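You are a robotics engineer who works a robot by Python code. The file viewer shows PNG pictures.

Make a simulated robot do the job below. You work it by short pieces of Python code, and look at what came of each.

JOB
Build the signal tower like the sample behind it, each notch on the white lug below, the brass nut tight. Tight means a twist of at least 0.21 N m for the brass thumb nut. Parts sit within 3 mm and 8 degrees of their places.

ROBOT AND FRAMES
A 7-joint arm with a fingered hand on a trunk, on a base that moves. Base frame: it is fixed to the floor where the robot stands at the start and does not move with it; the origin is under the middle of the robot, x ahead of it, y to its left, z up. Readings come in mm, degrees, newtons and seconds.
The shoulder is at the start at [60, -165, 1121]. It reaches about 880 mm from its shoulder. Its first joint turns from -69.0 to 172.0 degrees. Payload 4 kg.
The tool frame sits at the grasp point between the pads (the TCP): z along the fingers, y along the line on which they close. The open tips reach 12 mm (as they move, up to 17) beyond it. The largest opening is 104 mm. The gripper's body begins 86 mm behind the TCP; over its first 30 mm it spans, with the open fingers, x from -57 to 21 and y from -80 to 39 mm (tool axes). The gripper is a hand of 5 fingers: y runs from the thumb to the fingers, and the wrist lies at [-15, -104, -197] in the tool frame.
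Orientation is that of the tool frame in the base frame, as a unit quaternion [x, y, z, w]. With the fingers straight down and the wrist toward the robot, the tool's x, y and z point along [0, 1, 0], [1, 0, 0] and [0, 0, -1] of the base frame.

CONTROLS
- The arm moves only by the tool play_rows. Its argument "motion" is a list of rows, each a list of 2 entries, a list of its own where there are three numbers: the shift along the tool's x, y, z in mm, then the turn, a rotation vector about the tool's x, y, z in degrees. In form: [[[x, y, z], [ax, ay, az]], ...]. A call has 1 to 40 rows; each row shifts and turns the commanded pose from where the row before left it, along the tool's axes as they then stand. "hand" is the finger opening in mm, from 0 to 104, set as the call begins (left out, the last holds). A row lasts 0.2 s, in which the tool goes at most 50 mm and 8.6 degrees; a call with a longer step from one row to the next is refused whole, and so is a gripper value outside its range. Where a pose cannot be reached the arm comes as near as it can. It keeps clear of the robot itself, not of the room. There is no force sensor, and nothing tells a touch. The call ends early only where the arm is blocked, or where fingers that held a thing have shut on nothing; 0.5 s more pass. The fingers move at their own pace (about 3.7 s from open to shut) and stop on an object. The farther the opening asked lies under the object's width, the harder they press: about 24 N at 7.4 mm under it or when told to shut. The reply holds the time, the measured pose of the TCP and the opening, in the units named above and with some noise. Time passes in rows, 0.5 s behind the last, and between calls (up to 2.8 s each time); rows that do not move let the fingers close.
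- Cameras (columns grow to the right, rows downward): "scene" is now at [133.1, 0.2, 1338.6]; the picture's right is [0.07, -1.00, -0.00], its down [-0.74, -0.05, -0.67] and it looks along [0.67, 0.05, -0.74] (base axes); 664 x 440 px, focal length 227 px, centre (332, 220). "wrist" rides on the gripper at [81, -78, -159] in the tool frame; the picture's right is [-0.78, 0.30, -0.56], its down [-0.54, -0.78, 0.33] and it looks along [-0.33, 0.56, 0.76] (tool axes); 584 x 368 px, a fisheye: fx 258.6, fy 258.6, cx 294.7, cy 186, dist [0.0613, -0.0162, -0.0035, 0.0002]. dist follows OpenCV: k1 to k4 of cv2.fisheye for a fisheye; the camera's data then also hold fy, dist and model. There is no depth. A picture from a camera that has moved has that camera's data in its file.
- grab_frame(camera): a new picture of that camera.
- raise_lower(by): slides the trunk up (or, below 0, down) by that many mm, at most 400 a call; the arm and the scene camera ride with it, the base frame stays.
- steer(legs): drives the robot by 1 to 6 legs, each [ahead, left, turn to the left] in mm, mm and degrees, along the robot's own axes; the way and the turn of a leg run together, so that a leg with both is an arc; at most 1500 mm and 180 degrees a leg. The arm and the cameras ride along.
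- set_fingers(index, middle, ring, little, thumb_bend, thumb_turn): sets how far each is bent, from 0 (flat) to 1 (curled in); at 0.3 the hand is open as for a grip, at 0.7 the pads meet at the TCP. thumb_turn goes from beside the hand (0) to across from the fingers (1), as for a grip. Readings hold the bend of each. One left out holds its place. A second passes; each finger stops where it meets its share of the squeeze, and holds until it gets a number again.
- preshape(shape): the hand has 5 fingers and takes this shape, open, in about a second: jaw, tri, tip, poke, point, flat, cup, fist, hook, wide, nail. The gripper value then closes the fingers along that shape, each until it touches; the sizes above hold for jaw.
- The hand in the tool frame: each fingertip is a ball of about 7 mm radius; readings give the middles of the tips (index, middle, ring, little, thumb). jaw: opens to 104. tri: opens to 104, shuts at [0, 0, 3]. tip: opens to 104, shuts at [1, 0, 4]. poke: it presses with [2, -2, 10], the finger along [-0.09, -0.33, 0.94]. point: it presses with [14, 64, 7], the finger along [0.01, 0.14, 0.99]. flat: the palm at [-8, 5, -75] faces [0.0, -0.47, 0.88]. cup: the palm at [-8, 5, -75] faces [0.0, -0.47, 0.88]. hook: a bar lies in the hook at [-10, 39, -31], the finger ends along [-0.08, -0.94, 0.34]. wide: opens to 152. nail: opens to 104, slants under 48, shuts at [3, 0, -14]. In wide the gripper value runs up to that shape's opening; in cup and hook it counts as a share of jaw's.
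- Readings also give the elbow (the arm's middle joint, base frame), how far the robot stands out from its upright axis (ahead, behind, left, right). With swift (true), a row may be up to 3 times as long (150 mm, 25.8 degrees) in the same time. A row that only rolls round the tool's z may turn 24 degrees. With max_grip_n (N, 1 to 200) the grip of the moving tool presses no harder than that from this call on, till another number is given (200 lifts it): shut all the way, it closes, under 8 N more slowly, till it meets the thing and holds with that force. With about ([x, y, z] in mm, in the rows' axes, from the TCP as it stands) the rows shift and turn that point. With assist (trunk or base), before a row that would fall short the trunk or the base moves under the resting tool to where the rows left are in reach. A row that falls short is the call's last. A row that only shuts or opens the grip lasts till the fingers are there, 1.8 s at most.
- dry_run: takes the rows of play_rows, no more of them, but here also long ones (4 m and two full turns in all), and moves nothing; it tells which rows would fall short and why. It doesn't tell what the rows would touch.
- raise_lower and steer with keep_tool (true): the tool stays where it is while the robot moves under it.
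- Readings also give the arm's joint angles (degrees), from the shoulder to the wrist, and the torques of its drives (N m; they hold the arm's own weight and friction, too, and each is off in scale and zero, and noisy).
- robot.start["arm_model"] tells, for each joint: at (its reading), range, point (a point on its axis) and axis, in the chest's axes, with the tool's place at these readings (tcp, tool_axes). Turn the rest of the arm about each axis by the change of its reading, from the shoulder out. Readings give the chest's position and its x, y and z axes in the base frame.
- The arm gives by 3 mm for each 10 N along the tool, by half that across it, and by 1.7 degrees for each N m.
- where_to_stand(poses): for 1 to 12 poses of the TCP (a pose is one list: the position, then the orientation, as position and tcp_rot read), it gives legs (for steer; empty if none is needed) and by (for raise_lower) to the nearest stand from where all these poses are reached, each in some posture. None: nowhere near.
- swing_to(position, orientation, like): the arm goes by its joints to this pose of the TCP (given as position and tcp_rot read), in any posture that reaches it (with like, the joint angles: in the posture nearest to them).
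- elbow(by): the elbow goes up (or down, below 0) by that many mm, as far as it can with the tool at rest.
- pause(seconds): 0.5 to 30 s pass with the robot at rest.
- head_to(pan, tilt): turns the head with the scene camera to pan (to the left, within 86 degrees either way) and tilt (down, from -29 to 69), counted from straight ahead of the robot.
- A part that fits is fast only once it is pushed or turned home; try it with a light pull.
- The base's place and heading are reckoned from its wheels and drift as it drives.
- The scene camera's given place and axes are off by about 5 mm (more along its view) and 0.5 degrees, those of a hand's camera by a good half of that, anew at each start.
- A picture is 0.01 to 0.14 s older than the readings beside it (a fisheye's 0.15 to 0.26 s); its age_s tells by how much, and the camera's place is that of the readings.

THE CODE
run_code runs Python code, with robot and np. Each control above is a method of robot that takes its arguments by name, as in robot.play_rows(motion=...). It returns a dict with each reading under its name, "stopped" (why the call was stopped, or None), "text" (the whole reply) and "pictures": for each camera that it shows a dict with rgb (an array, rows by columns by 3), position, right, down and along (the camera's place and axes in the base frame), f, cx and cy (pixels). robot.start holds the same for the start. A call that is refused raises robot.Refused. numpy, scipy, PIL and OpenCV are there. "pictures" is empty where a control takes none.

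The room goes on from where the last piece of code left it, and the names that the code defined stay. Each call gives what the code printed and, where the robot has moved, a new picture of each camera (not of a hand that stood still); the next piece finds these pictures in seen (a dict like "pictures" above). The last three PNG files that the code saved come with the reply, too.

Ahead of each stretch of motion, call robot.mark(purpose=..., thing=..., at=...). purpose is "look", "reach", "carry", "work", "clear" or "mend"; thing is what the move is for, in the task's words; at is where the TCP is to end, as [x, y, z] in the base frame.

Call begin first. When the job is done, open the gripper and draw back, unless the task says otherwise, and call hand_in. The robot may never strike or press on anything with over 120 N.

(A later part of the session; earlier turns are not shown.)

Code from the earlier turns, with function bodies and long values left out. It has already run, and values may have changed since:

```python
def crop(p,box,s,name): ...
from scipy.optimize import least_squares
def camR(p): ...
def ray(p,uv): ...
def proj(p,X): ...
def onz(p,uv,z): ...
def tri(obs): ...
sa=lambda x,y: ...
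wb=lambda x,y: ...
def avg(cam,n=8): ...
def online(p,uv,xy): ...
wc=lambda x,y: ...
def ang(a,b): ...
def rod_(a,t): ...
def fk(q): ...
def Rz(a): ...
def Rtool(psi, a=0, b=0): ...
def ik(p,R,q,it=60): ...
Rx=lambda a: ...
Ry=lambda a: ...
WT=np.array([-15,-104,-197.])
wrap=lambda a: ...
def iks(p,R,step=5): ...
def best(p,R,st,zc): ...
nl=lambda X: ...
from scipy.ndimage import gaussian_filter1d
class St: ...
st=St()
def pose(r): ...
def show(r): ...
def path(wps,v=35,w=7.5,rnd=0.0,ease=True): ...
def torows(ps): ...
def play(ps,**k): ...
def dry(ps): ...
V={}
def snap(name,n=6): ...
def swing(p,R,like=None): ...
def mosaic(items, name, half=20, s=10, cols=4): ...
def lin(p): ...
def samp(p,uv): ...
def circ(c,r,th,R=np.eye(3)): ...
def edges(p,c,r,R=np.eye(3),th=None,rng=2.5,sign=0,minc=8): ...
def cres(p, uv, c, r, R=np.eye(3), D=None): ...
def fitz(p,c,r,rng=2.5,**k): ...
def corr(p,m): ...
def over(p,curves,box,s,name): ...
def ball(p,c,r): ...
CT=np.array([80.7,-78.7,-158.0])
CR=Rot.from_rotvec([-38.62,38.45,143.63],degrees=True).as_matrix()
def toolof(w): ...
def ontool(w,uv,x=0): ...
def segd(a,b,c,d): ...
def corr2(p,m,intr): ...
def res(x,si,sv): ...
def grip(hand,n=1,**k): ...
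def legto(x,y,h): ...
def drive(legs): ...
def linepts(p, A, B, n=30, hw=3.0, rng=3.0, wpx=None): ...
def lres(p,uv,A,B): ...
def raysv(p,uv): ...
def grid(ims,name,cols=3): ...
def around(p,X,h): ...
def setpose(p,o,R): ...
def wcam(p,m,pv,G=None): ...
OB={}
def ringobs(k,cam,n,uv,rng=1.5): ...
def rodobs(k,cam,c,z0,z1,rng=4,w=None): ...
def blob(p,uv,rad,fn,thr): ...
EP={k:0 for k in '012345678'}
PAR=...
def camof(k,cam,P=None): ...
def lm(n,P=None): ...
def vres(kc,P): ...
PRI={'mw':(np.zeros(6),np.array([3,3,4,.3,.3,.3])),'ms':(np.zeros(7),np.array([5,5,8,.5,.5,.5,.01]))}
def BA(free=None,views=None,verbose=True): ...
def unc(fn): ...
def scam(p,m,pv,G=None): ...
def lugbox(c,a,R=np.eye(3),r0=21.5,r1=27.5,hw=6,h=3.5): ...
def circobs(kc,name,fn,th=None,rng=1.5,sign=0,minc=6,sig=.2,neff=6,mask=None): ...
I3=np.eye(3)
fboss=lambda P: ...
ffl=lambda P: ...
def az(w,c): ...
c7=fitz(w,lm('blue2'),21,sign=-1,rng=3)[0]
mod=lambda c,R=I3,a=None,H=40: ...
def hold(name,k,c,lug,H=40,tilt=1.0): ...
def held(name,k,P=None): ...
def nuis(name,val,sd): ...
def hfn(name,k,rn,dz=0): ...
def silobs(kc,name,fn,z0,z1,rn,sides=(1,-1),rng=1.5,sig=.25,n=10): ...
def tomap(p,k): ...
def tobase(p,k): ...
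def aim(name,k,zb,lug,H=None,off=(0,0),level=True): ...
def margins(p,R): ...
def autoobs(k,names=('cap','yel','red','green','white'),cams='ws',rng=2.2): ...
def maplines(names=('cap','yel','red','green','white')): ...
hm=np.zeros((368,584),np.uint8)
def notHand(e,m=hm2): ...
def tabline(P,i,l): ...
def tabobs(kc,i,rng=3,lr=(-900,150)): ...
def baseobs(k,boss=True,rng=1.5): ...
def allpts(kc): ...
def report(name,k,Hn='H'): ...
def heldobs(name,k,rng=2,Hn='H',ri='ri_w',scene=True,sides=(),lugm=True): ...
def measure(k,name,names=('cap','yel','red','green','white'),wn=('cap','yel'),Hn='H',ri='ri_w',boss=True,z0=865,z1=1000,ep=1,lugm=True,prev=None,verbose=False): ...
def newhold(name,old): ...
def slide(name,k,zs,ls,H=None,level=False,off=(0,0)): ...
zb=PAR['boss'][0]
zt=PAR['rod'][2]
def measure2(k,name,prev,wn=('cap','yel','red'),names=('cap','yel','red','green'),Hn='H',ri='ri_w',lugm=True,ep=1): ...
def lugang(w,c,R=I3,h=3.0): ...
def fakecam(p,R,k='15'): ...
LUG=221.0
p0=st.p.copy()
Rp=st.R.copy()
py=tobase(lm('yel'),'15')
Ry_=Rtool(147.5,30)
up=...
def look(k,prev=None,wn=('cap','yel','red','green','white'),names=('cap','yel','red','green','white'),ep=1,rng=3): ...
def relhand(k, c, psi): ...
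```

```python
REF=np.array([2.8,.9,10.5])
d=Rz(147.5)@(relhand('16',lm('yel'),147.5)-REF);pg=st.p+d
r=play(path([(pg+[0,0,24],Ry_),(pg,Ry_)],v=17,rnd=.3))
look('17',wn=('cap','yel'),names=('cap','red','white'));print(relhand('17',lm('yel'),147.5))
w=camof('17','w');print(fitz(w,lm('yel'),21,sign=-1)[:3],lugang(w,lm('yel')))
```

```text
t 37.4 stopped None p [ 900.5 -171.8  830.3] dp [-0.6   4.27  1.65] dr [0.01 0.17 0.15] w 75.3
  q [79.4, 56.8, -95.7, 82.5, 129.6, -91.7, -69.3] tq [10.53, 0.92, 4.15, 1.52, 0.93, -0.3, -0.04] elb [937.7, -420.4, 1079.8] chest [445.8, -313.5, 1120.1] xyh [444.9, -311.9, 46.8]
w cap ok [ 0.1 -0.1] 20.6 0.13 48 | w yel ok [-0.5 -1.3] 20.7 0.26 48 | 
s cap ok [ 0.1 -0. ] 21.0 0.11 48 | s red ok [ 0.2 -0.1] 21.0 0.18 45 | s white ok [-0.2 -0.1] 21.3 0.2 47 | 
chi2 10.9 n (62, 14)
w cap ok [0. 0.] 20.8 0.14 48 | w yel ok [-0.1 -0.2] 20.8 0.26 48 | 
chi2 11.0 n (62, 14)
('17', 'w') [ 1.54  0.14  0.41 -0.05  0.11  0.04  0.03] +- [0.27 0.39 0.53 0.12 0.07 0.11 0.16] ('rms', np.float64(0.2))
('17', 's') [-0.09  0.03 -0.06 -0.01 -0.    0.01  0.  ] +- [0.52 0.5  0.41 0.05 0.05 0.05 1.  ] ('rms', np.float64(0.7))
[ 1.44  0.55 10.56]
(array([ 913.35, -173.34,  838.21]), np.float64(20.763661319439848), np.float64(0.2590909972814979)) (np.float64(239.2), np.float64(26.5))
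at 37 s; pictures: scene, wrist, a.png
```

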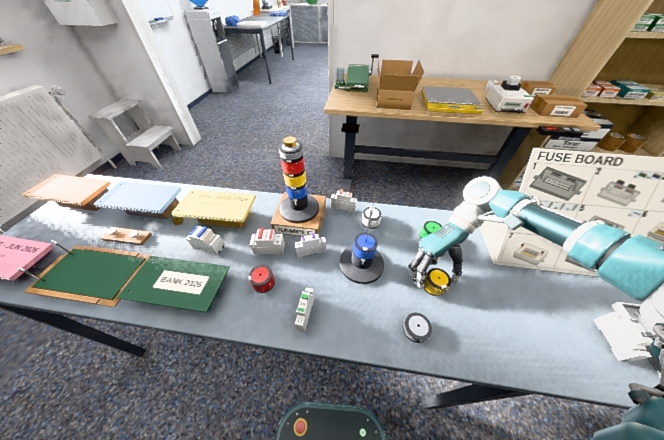

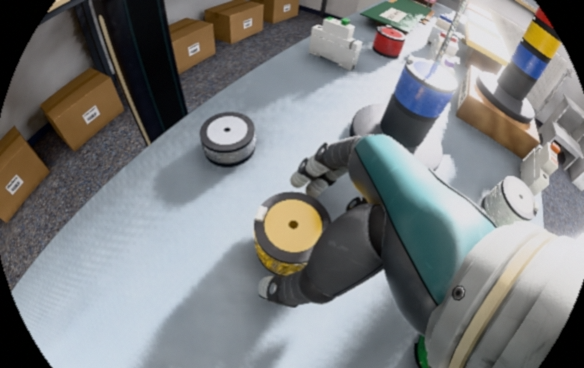

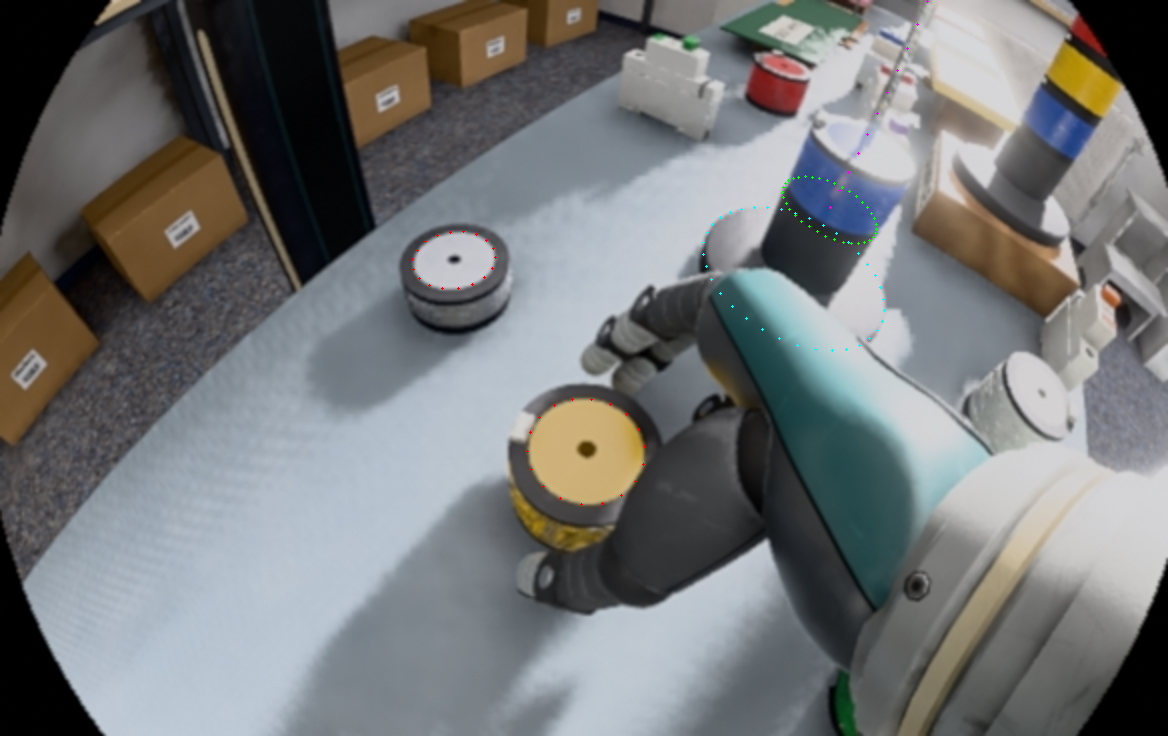

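```python
thumb=lambda e:(e[:,0]-316)*.78+(e[:,1]-236)*.62<-2.0
def ringr(k,c,lug=None):
    w=camof(k,'w');th=np.arange(0,360,5.);th=th if lug is None else th[np.abs(wrap(th-lug))>22];c=np.array(c,float);r_=20.7
    for it in range(3):
        e=edges(w,c,r_,th=th,sign=-1,rng=3 if it==0 else 1.3);e=e[thumb(e)]
        s=least_squares(lambda x:cres(w,e,np.r_[x[:2],c[2]],x[2]),np.r_[c[:2],r_],loss='soft_l1',f_scale=.3);c[:2]=s.x[:2];r_=s.x[2]
    return c,r_,np.std(s.fun)
print(ringr('6',lm('blue2'),14.5),ringr('16',lm('yel'),239),ringr('17',lm('yel'),239))
nuis('ri_y',ringr('17',lm('yel'),239)[1],.05)
r=grip(0,max_grip_n=12)
look('18',wn=('cap',),names=('cap','red','white'))
print(ringr('18',lm('yel'),239));c18=ringr('18',lm('yel'),239)[0];w=camof('18','w');la=lugang(w,c18);print(la,relhand('18',c18,147.5))
grid([over(camof('17','w'),mod(lm('yel'),I3,239,42),(240,175,345,290),6,None),over(w,mod(c18,I3,la[0],42),(240,175,345,290),6,None)],'a.png')
```

```text
(array([630.17, -90.72, 838.21]), np.float64(20.703343926803626), np.float64(0.09141882771077835)) (array([ 913.4 , -173.24,  838.21]), np.float64(20.884798487683327), np.float64(0.14568656309932224)) (array([ 913.3 , -173.41,  838.21]), np.float64(20.786996449921876), np.float64(0.11834049823224357))
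t 39.5 stopped None p [ 901.  -173.4  829.1] dp [-0.1   2.67  0.45] dr [0.01 0.17 0.15] w 47.4
  q [79.3, 56.8, -95.7, 82.5, 129.6, -91.6, -69.3] tq [10.86, 0.74, 4.2, 0.85, 1.05, -0.43, 0.0] elb [937.7, -420.4, 1079.8] chest [445.8, -313.5, 1120.1] xyh [444.9, -311.9, 46.8]
[[9.6, 29.9, 3.6], [-8.6, 31.0, 4.2], [-24.6, -7.3, -60.4], [-35.8, -6.6, -67.4], [0.3, -32.8, 3.6]]
w cap ok [1.5 0.2] 20.8 0.11 48 | 
s cap ok [ 0.  -0.1] 21.0 0.1 48 | s red ok [ 0.1 -0.2] 21.1 0.19 45 | s white ok [-0.2 -0.1] 21.3 0.23 47 | 
chi2 5.5 n (60, 14)
w cap ok [0. 0.] 20.9 0.12 48 | 
chi2 5.2 n (59, 14)
('18', 'w') [-0.28 -0.64  0.18 -0.09  0.04  0.1  -0.07] +- [0.56 0.52 0.63 0.12 0.08 0.12 0.16] ('rms', np.float64(0.2))
('18', 's') [-0.07  0.08 -0.13 -0.01  0.    0.01  0.  ] +- [0.52 0.51 0.42 0.05 0.05 0.05 1.  ] ('rms', np.float64(0.6))
(array([ 913.15, -171.66,  838.21]), np.float64(20.941890200486377), np.float64(0.10676281484551023))
(np.float64(241.0), np.float64(27.0)) [ 2.95 -0.59 11.02]
at 39 s; pictures: scene, wrist, a.png
```

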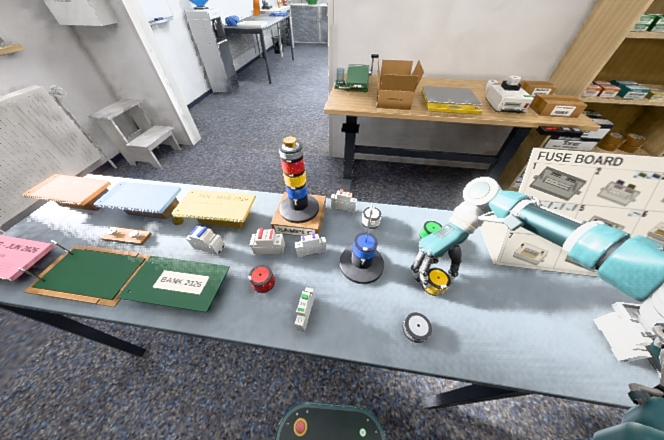

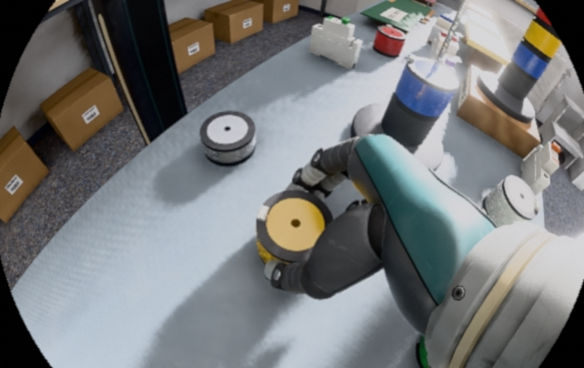

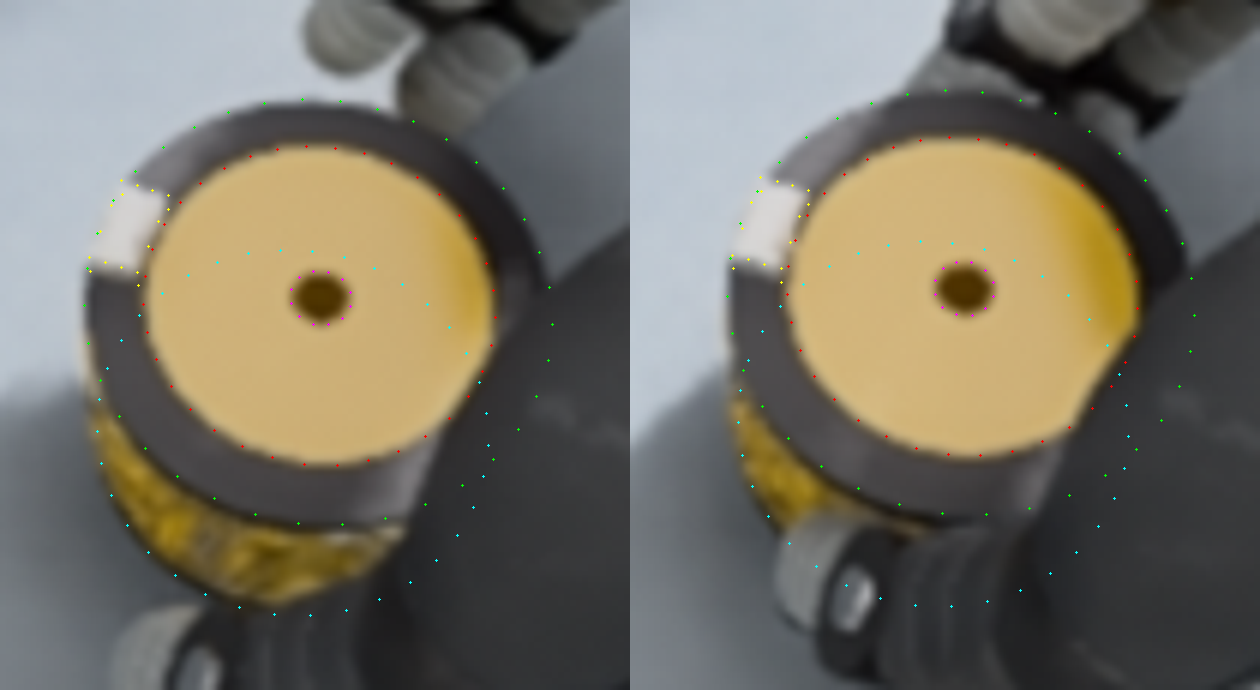

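```python
hold('hy','18',c18,241.0);PRI['hy']=(np.zeros(5),np.array([2,2,1,1,1]))
pt,Rt=aim('hy','18',zt+8,LUG);print(pt)
robot.mark(purpose='carry',thing='yellow module',at=[float(x) for x in aim('hy','18',zb+42,LUG)[0].round()])
p0=st.p.copy();u=(p0-pt)*[1,1,0];u/=np.linalg.norm(u)
ps=path([(p0+[0,0,60],st.R),(pt+u*85+[0,0,6],Rt),(pt,Rt)],v=36,w=7,rnd=.4);dry(ps)
for p,R in ps: print((p-pt).round(),end=' ')
r=play(ps)
measure('19','hy',names=('cap','red','green'),wn=('cap','red','white'),ri='ri_y',boss=False,z0=905,z1=1000)
over(camof('19','w'),maplines(('cap','red','white')),(0,0,584,368),2,'b.png');
```

```text
[ 802.48  -15.79 1064.78]
every row is in reach
fingertips at the last pose, as now bent (base frame): [[776.0, 5.0, 1067.0], [788.0, 15.0, 1058.0], [848.0, 13.0, 1106.0], [858.0, 21.0, 1105.0], [821.0, -40.0, 1063.0]]
[  99. -160. -218.] [  98. -159. -183.] [  91. -148. -151.] [  82. -133. -120.] [  73. -118.  -90.] [  64. -104.  -59.] [ 55. -89. -28.] [ 44. -72.  -1.] [ 28. -45.   4.] [  9. -15.   1.] [0. 0. 0.] t 42.2 stopped None p [ 804.5  -13.6 1067.8] dp [2.02 2.19 3.02] dr [-0.01  0.48  0.01] w 47.3
  q [101.6, 43.2, -88.6, 86.4, 141.2, -82.9, -25.1] tq [12.5, -1.55, 4.76, -0.76, 1.02, 0.35, -0.05] elb [938.4, -343.5, 1174.6] chest [445.7, -312.2, 1121.3] xyh [444.9, -311.9, 46.8]
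w cap ok [0.1 0.2] 20.9 0.07 48 | w red ok [0.4 0.1] 20.8 0.28 39 | w white ok [1.  0.7] 21.2 0.28 48 | 
s cap ok [ 0.3 -0. ] 21.0 0.1 48 | s red ok [ 0.2 -0. ] 21.1 0.19 45 | s green ok [0.2 0. ] 21.0 0.16 43 | 
chi2 8.5 n (84, 14)
19 s rod 26 0.49 [815.67 -11.88 905.  ] [ 815.64  -11.84 1000.  ]
chi2 45.8 n (359, 19)
19 s rod 26 0.5 [815.72 -11.94 905.  ] [ 815.74  -11.97 1000.  ]
chi2 540.0 n (3950, 296)
hy [-0.09  0.44  0.58 -0.29  0.09] +- [0.06 0.19 0.39 0.38 0.42] 
('19', 'w') [-0.71  0.59 -0.53 -0.05  0.01  0.06 -0.06] +- [0.51 0.49 0.45 0.11 0.08 0.11 0.17] ('rms', np.float64(0.4))
bottom-tip [-0.84 -1.55  9.89] +- [0.38 0.45 0.54] tilt [0.19 0.01] +- [0.38 0.43] lug 221.0
{'wcap': 0.4, 'wred': 0.4, 'wwhite': 1.6, 'wtab0': 1.0, 'wfl': 0.8, 'wh_in': 3.9, 'wh_hole': 1.5, 'scap': 0.2, 'sred': 0.3, 'sgreen': 0.4, 'stab1': 0.7, 'sfl': 1.5, 'sh_in': 2.0, 'sh_bot': 1.2, 'srod': 2.3}
at 42 s; pictures: scene, wrist, a.png, b.png
```

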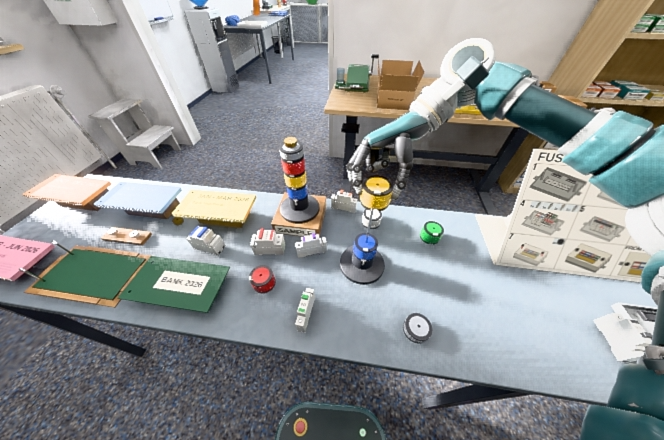

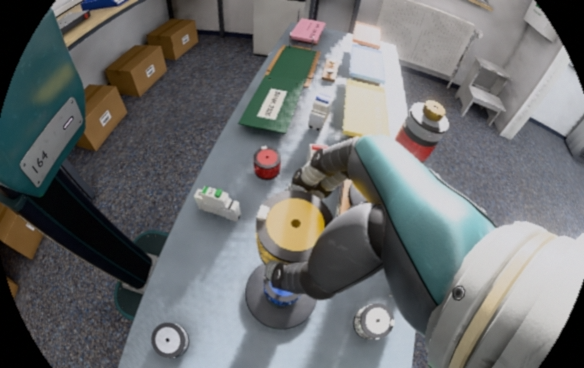

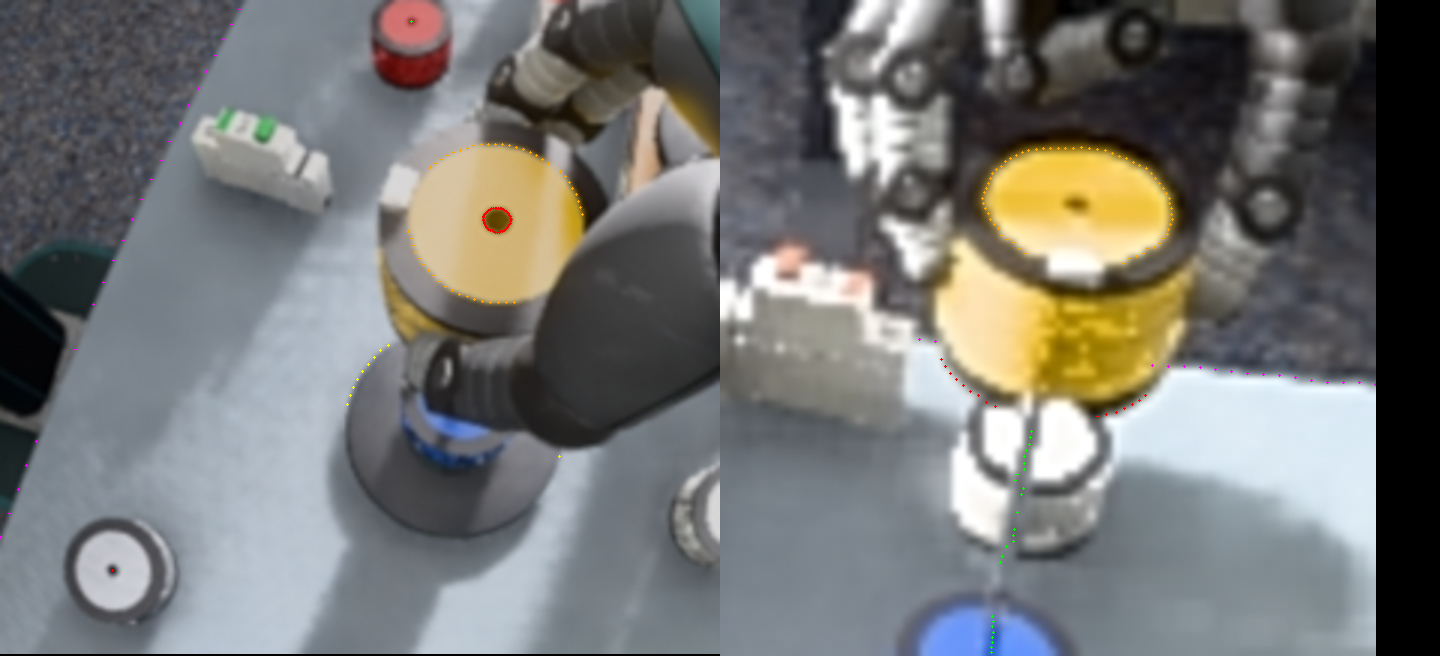

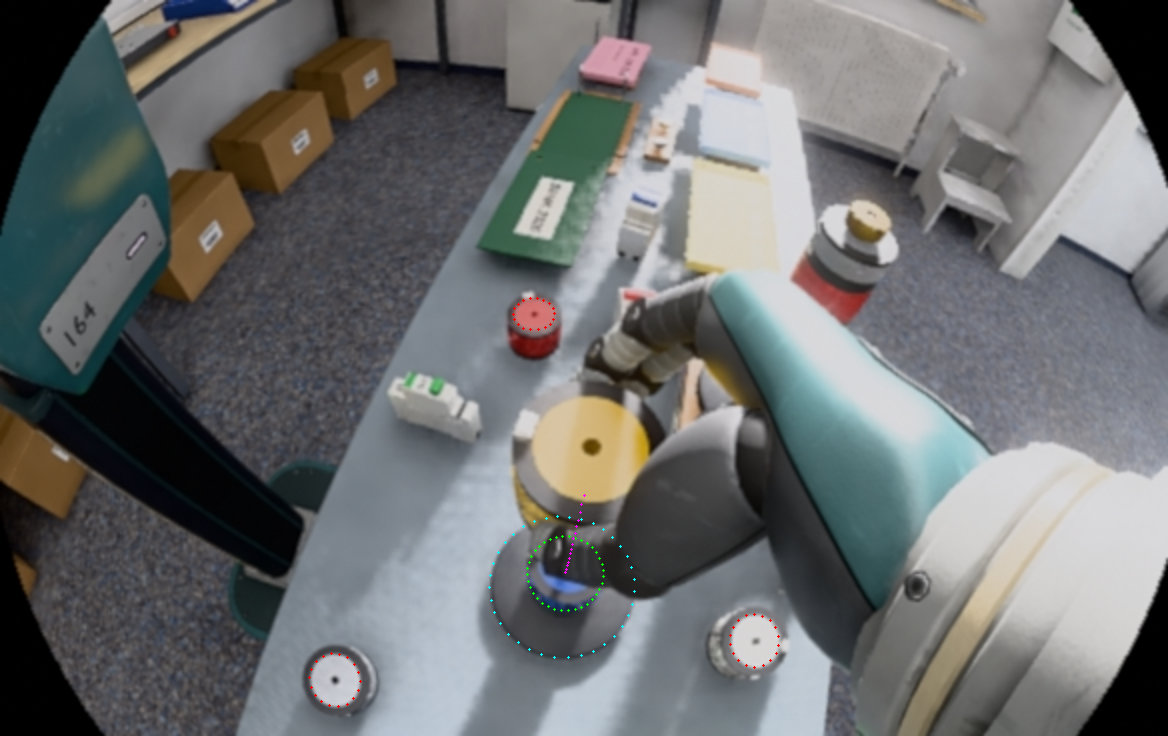

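```python
zt=PAR['rod'][2];zb=PAR['boss'][0]
r=play(slide('hy','19',zt+np.array([6,3]),[LUG]*2))
measure('20','hy',names=('cap','red','green'),wn=('cap','red','white'),ri='ri_y',boss=False,z0=905,z1=995,prev='19');
```

```text
t 42.9 stopped None p [ 804.7  -12.7 1058.5] dp [1.36 1.54 0.61] dr [-0.01  0.48 -0.03] w 47.3
  q [100.7, 43.1, -88.7, 86.3, 140.7, -82.4, -25.7] tq [12.34, -2.52, 4.72, -0.37, 1.04, 0.28, 0.02] elb [938.5, -340.1, 1167.7] chest [445.9, -312.3, 1121.3] xyh [444.9, -311.9, 46.8]
w cap ok [ 1.7 -0.3] 20.8 0.08 48 | w red ok [0.2 0.4] 20.8 0.18 40 | w white ok [ 0.5 -1. ] 20.9 0.22 48 | 
s cap ok [-0.1 -0.1] 21.0 0.1 48 | s red ok [-0.1 -0.1] 21.0 0.12 44 | s green ok [-0.2  0. ] 20.9 0.18 43 | 
chi2 7.3 n (83, 14)
20 s rod 29 0.4 [815.77 -11.83 905.  ] [815.39 -11.31 995.  ]
chi2 41.8 n (360, 19)
20 s rod 29 0.4 [815.78 -11.84 905.  ] [815.37 -11.29 995.  ]
chi2 581.3 n (4304, 310)
hy [-0.11  0.63  0.95 -0.09  0.03] +- [0.04 0.16 0.32 0.29 0.31] 
('20', 'w') [ 0.56 -0.88  0.99 -0.02  0.12  0.04  0.13] +- [0.48 0.48 0.42 0.11 0.07 0.11 0.17] ('rms', np.float64(0.3))
bottom-tip [0.09 0.25 2.28] +- [0.33 0.38 0.51] tilt [0.2 0.1] +- [0.29 0.33] lug 220.8
{'wcap': 0.5, 'wred': 1.0, 'wwhite': 0.6, 'wtab0': 0.9, 'wfl': 0.6, 'wh_in': 3.7, 'wh_hole': 1.5, 'scap': 0.4, 'sred': 0.2, 'sgreen': 0.3, 'stab1': 0.8, 'sfl': 1.3, 'sh_in': 2.3, 'sh_bot': 1.6, 'srod': 2.4}
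at 43 s; pictures: scene, wrist, a.png
```

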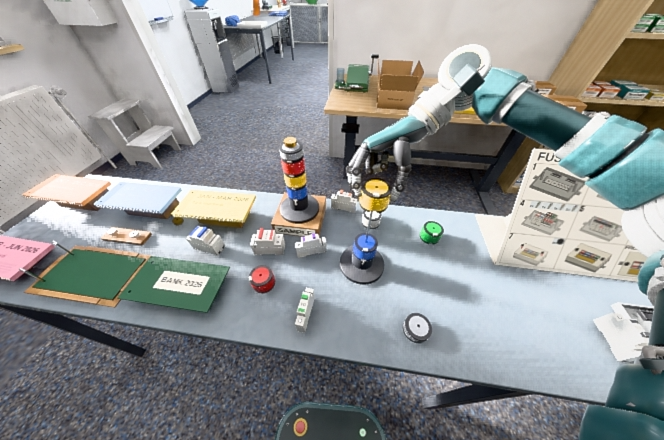

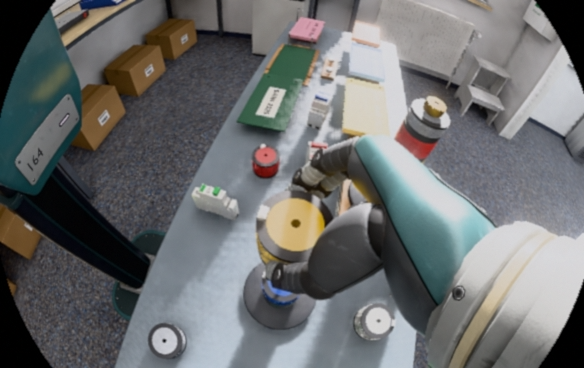

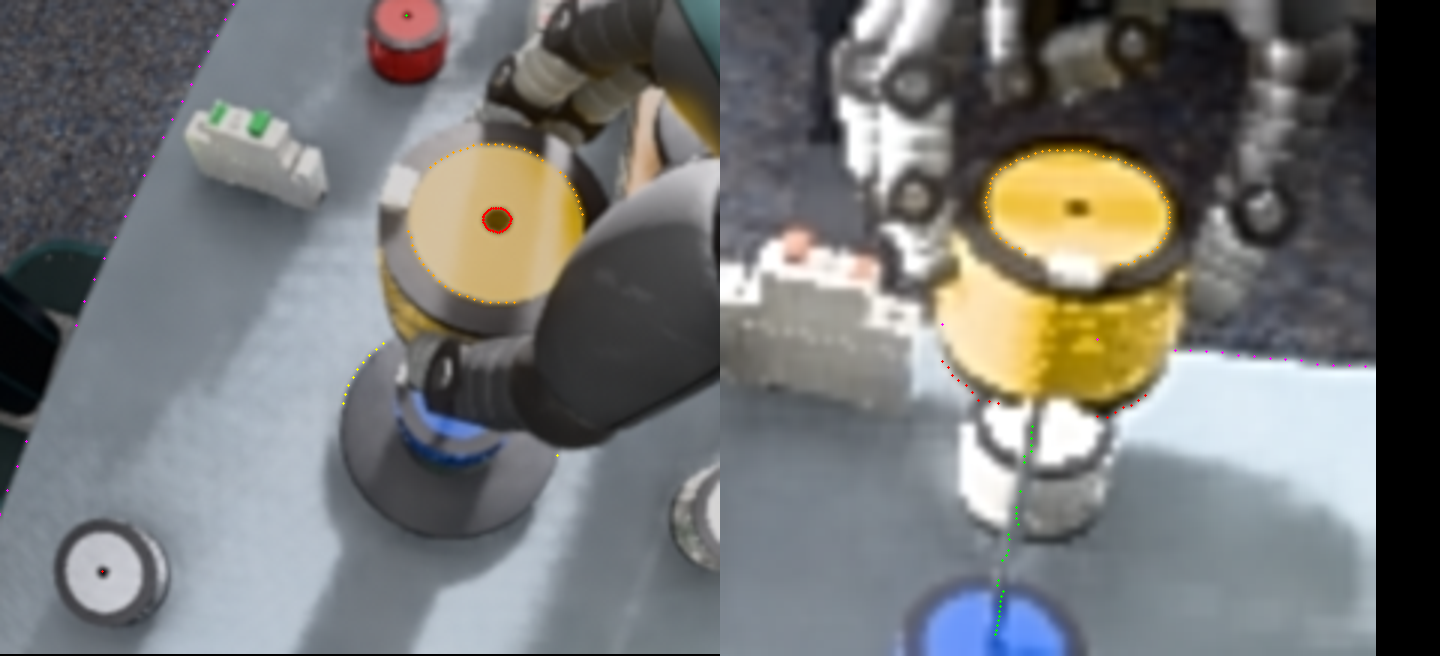

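```python
r=play(slide('hy','20',zt-np.array([0,2,4.5,7]),[LUG]*4))
newhold('hy2','hy')
measure2('21','hy2','20',wn=('cap','red','white'),names=('cap','red','green'),ri='ri_y');
```

```text
t 44.1 stopped None p [ 802.7  -12.3 1050.6] dp [-0.55  2.19  2.08] dr [-0.01  0.48 -0.21] w 47.3
  q [99.8, 43.4, -88.7, 87.1, 140.1, -81.6, -26.0] tq [12.39, -1.54, 4.48, 0.38, 0.95, 0.3, 0.0] elb [937.9, -340.8, 1164.9] chest [445.9, -312.2, 1121.3] xyh [444.9, -311.9, 46.8]
w cap ok [-1.7  0.1] 21.0 0.08 48 | w red ok [-1.  -0.3] 20.9 0.13 45 | w white ok [-0.8  0.4] 21.0 0.26 48 | 
s cap ok [-0.1 -0.1] 20.9 0.1 48 | s red ok [-0. -0.] 20.9 0.12 44 | s green ok [-0.1 -0. ] 20.9 0.18 43 | 
chi2 2.6 n (85, 14)
chi2 24.5 n (230, 19)
chi2 23.7 n (230, 19)
hy2 [-0.09  0.81  1.39  0.44  0.16] +- [0.07 0.17 0.35 0.38 0.48] 
bottom-tip [-0.55 -0.74 -6.47] +- [0.37 0.47 0.36] tilt [-0.32  0.42] +- [0.42 0.45] lug 220.9
{'wcap': 0.3, 'wred': 0.6, 'wwhite': 0.7, 'wtab0': 1.2, 'wfl': 0.5, 'wh_in': 4.1, 'scap': 0.2, 'sred': 0.3, 'sgreen': 0.2, 'sfl': 1.2, 'sh_in': 2.0}
top over boss 203.39 top xy [-0.78 -0.44]
at 44 s; pictures: scene, wrist, a.png
```

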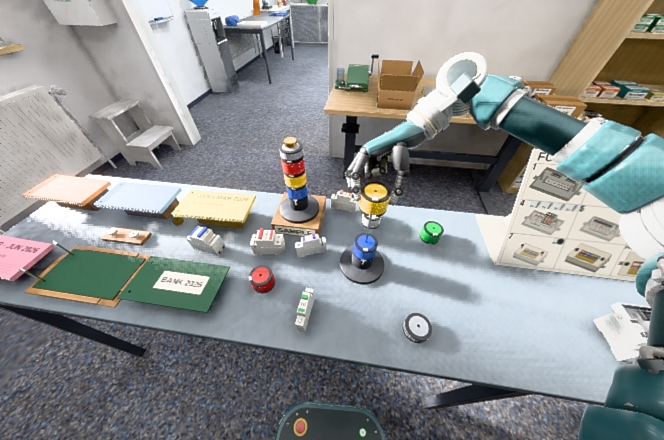

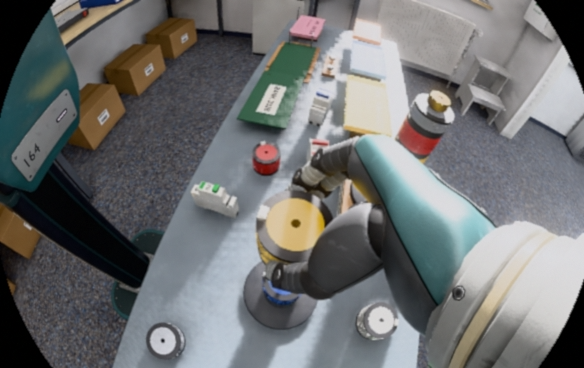

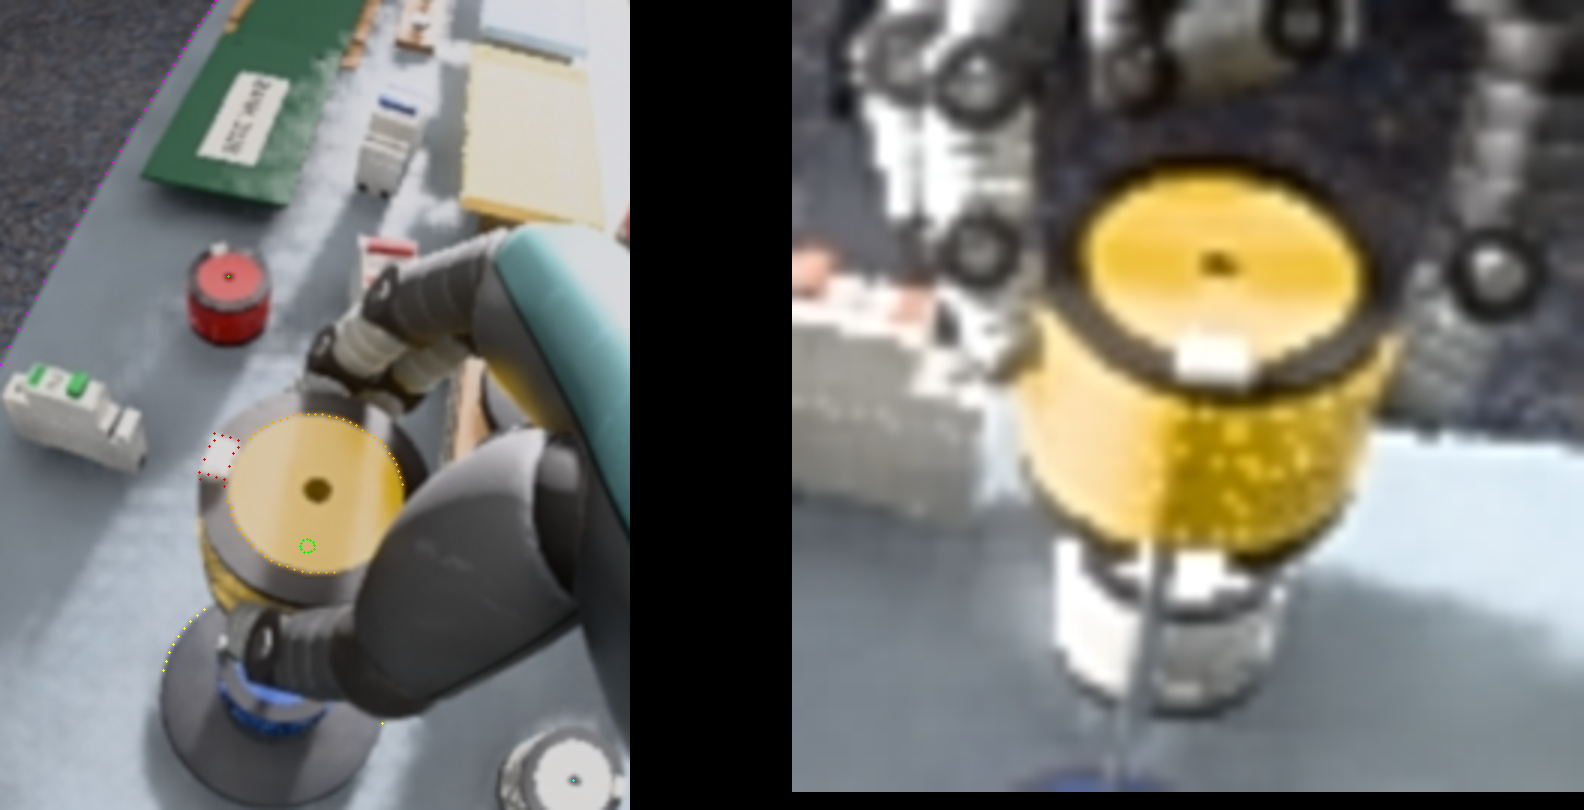

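```python
zs=np.r_[zt-np.array([13,23,37,55,73,90,105]),zb+42+13,zb+42+9]
r=play(slide('hy2','21',zs,[LUG]*9,off=(-.2,-.4)))
newhold('hy3','hy2')
measure2('22','hy3','21',wn=('cap','red','white'),names=('cap','red','green'),ri='ri_y');print(lugang(camof('22','w'),held('hy3','22')[0]))
```

```text
t 46.2 stopped None p [802.8 -11.6 937.4] dp [-0.81  2.55 -0.4 ] dr [0.03 0.4  0.15] w 47.5
  q [90.2, 44.2, -93.1, 88.9, 135.4, -73.6, -34.1] tq [12.45, -1.75, 4.55, 0.51, 1.14, 0.15, -0.04] elb [941.3, -346.3, 1121.5] chest [445.5, -312.2, 1119.9] xyh [444.9, -311.9, 46.8]
w cap ok [1.1 0.4] 20.8 0.06 48 | w red bad [2.  0.8] 22.0 0.26 24 | w white bad [ 1.  -0.7] 23.3 0.53 10 | 
s cap ok [0.1 0.1] 21.0 0.09 48 | s red ok [ 0.1 -0. ] 21.0 0.21 45 | s green ok [0.1 0.1] 20.9 0.16 43 | 
chi2 3.4 n (75, 14)
chi2 58.0 n (215, 19)
chi2 27.9 n (212, 19)
hy3 [-0.1   0.78  1.11  0.19  0.44] +- [0.07 0.2  0.42 0.45 0.5 ] 
bottom-tip [  -0.25   -0.43 -117.41] +- [0.37 0.51 0.43] tilt [-0.18  0.08] +- [0.45 0.53] lug 221.3
{'wcap': 0.2, 'wtab0': 1.1, 'wfl': 0.4, 'wh_in': 4.0, 'scap': 0.6, 'sred': 0.5, 'sgreen': 0.2, 'sfl': 1.2, 'sh_in': 2.9}
top over boss 92.45 top xy [-0.39 -0.37]
(np.float64(221.5), np.float64(26.0))
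at 46 s; pictures: scene, wrist, a.png
```

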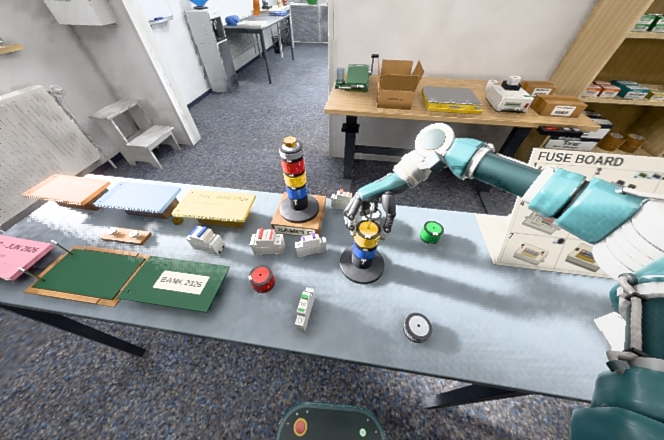

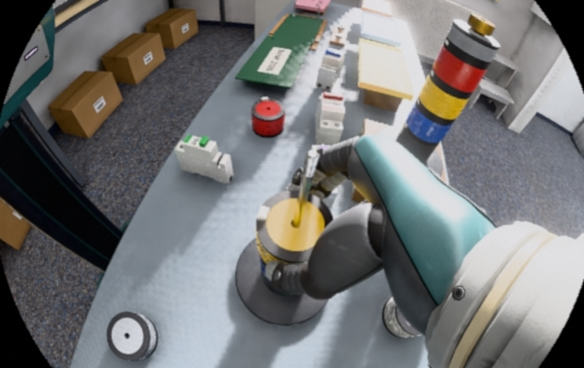

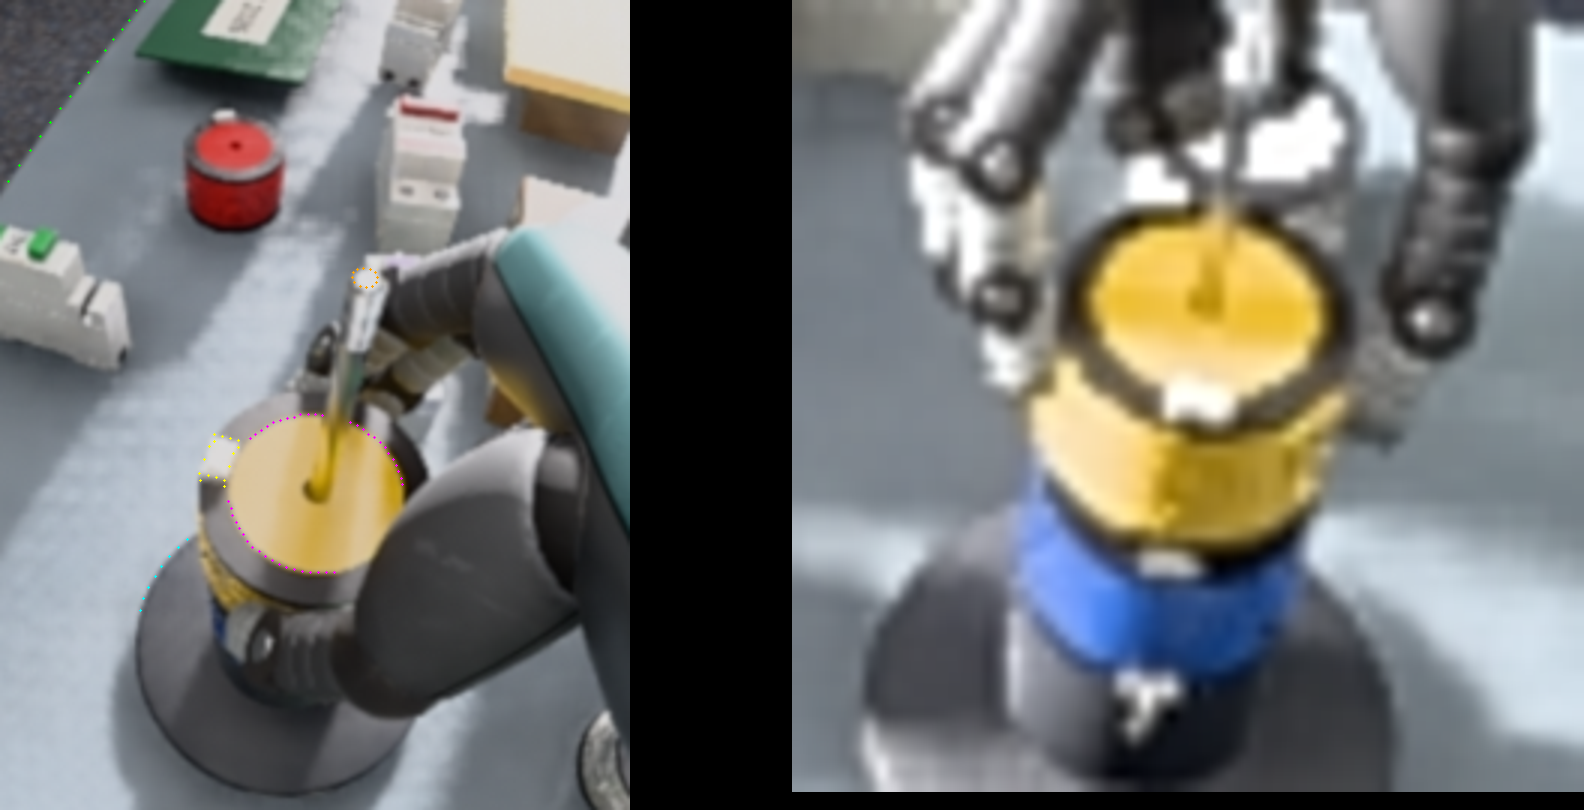

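```python
r=play(slide('hy3','22',zb+42+np.array([5.5,2.5,0,-1]),[LUG]*4))
newhold('hy4','hy3')
measure2('23','hy4','22',wn=('cap','red','white'),names=('cap','red','green'),ri='ri_y');print(lugang(camof('23','w'),held('hy4','23')[0]))
```

```text
t 47.2 stopped None p [803.  -11.3 930. ] dp [-0.85  2.43  1.96] dr [ 0.13  0.41 -0.01] w 47.9
  q [89.2, 44.1, -93.1, 88.8, 134.8, -72.7, -34.3] tq [10.41, -1.58, 3.74, 0.74, 0.46, 0.12, -0.13] elb [941.6, -344.6, 1115.0] chest [445.4, -312.7, 1120.0] xyh [444.9, -311.9, 46.8]
w cap ok [-0.1  0.1] 20.9 0.07 48 | w red ok [ 0.3 -0.9] 21.7 0.24 27 | numpy/_core/_methods.py:222: RuntimeWarning: Degrees of freedom <= 0 for slice
  ret = _var(a, axis=axis, dtype=dtype, out=out, ddof=ddof,
numpy/_core/_methods.py:180: RuntimeWarning: invalid value encountered in divide
  arrmean = um.true_divide(arrmean, div, out=arrmean,
numpy/_core/_methods.py:214: RuntimeWarning: invalid value encountered in scalar divide
  ret = ret.dtype.type(ret / rcount)
w white bad [-530.6   29.9] 66979.8 nan 0 | 
s cap ok [0. 0.] 21.0 0.12 48 | s red ok [ 0.  -0.1] 21.0 0.17 44 | s green ok [0. 0.] 20.9 0.18 43 | 
chi2 4.5 n (77, 14)
chi2 32.1 n (213, 19)
chi2 33.1 n (214, 19)
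hy4 [-0.11  0.88  1.6   0.12  0.48] +- [0.07 0.2  0.41 0.44 0.51] 
bottom-tip [  -0.72    0.75 -125.68] +- [0.37 0.5  0.42] tilt [-0.14 -0.06] +- [0.45 0.53] lug 220.8
{'wcap': 0.2, 'wred': 1.1, 'wtab0': 1.1, 'wfl': 0.5, 'wh_in': 4.1, 'scap': 0.3, 'sred': 0.4, 'sgreen': 0.1, 'sfl': 1.3, 'sh_in': 3.4}
top over boss 84.18 top xy [-0.83  0.71]
(np.float64(219.5), np.float64(26.0))
at 47 s; pictures: scene, wrist, a.png
```

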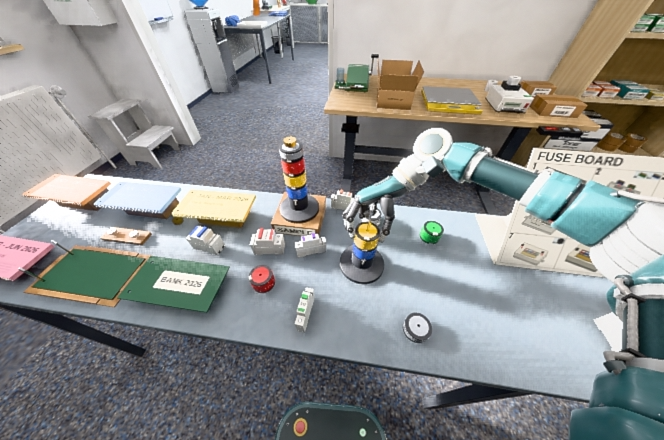

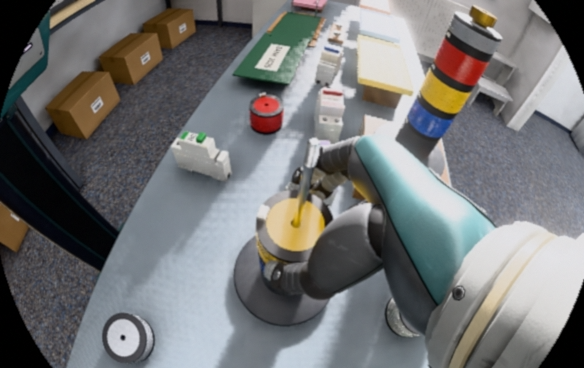

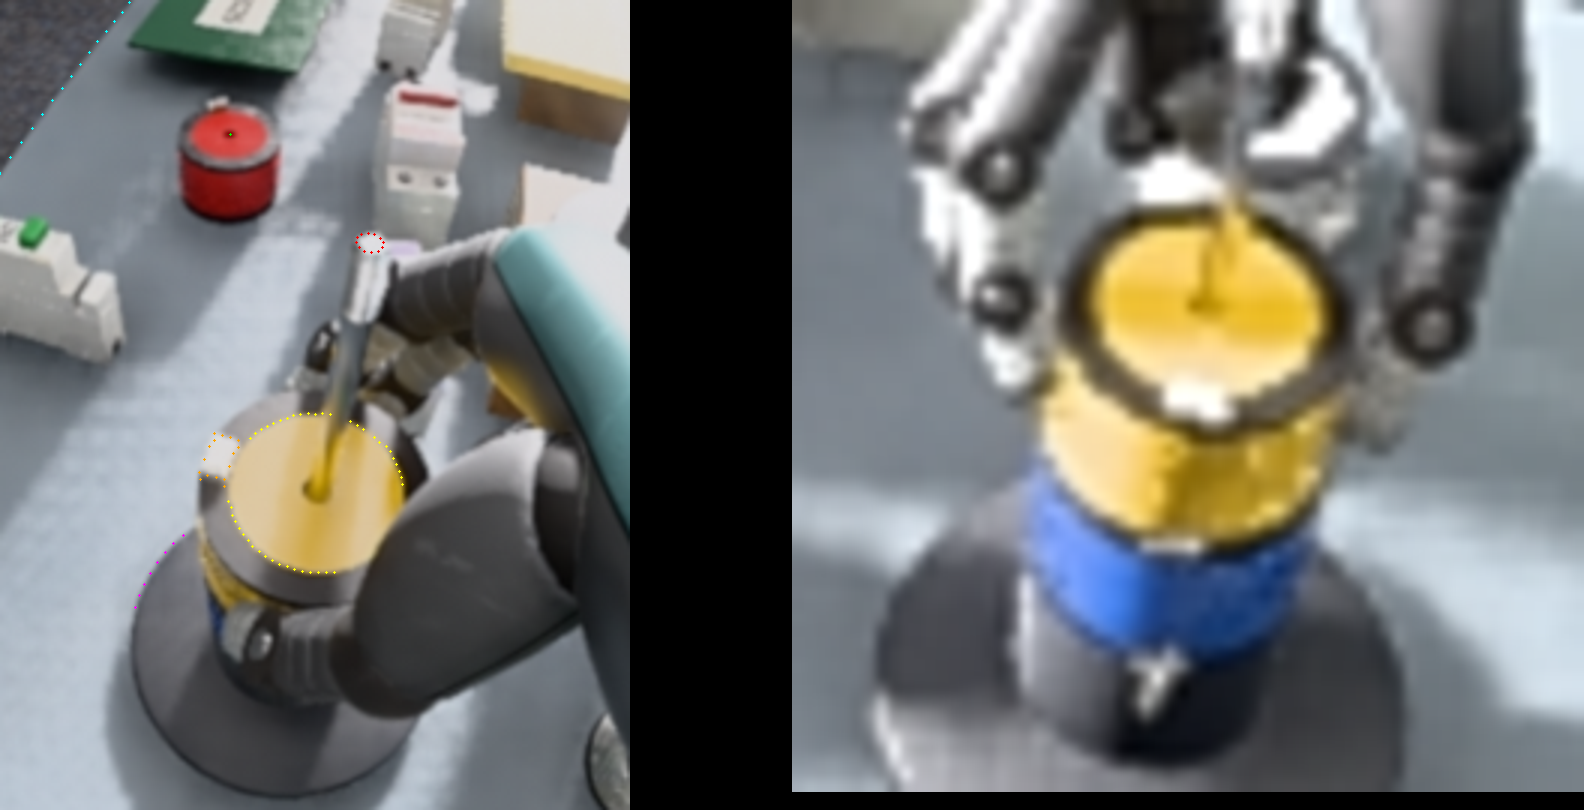

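```python
s_=camof('23','s');pr_=tobase(lm('red'),'23')
for n,uv in [('redbrk L',(253,253)),('redbrk R',(284,254)),('purple L',(297,256)),('book',(229,266))]: X=onz(s_,uv,796.3);print(n,X,ang(lm('red'),X))
p0=st.p.copy();Rp=st.R.copy();Rr=Rtool(78,30)
up=path([(p0+[0,0,60],Rp),(p0+[0,0,140],Rz(-8)@Rp),(np.r_[p0[:2]*.5+pr_[:2]*.5,1052],Rtool(97,30)),(np.r_[pr_[:2]+[4,-4],950],Rr),(np.r_[pr_[:2]+[1,-4],870],Rr)],v=38,w=7,rnd=.35)
dry(up);print(margins(np.r_[pr_[:2],828],Rr))
for p,R in up: print((p-tobase(PAR['rod'],'23')).round(),(p+R@WT-tobase(PAR['rod'],'23')).round(),end=' | ')
```

```text
redbrk L [601.63 205.82 796.3 ] (np.float64(79.06705331546063), np.float64(101.35108963473128))
redbrk R [667.92 147.76 796.3 ] (np.float64(25.86588971558077), np.float64(95.02593604523256))
purple L [692.72 119.11 796.3 ] (np.float64(6.621573471133887), np.float64(111.045482585974))
book [532.43 208.14 796.3 ] (np.float64(116.1392983801806), np.float64(113.44153500643215))
every row is in reach
fingertips at the last pose, as now bent (base frame): [[567.0, 137.0, 874.0], [584.0, 135.0, 864.0], [623.0, 91.0, 915.0], [636.0, 87.0, 914.0], [562.0, 74.0, 869.0]]
(29, array([  94.,   17., -118.,  115.,   33.,  -34.,  112.]), array([ 888., -193., 1130.]))
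[ -0.  -3. -78.] [152. -17.  85.] | [ -0.  -3. -41.] [152. -17. 122.] | [-0. -3. -4.] [151. -26. 159.] | [-1. -2. 31.] [148. -35. 194.] | [-22.   9.  41.] [123. -38. 204.] | [-55.  26.  36.] [ 85. -36. 199.] | [-87.  43.  32.] [ 45. -34. 195.] | [-118.   59.   24.] [  5. -32. 187.] | [-144.   72.    3.] [-29. -27. 166.] | [-170.   85.  -20.] [-62. -23. 143.] | [-195.   98.  -44.] [-96. -18. 119.] | [-220.  110.  -67.] [-129.  -12.   96.] | [-230.  115.  -99.] [-142.  -10.   64.] | [-231.  115. -136.] [-144.  -10.   27.] | [-232.  115. -154.] [-144.  -10.    9.] |
at 47 s; pictures: scene, wrist
```

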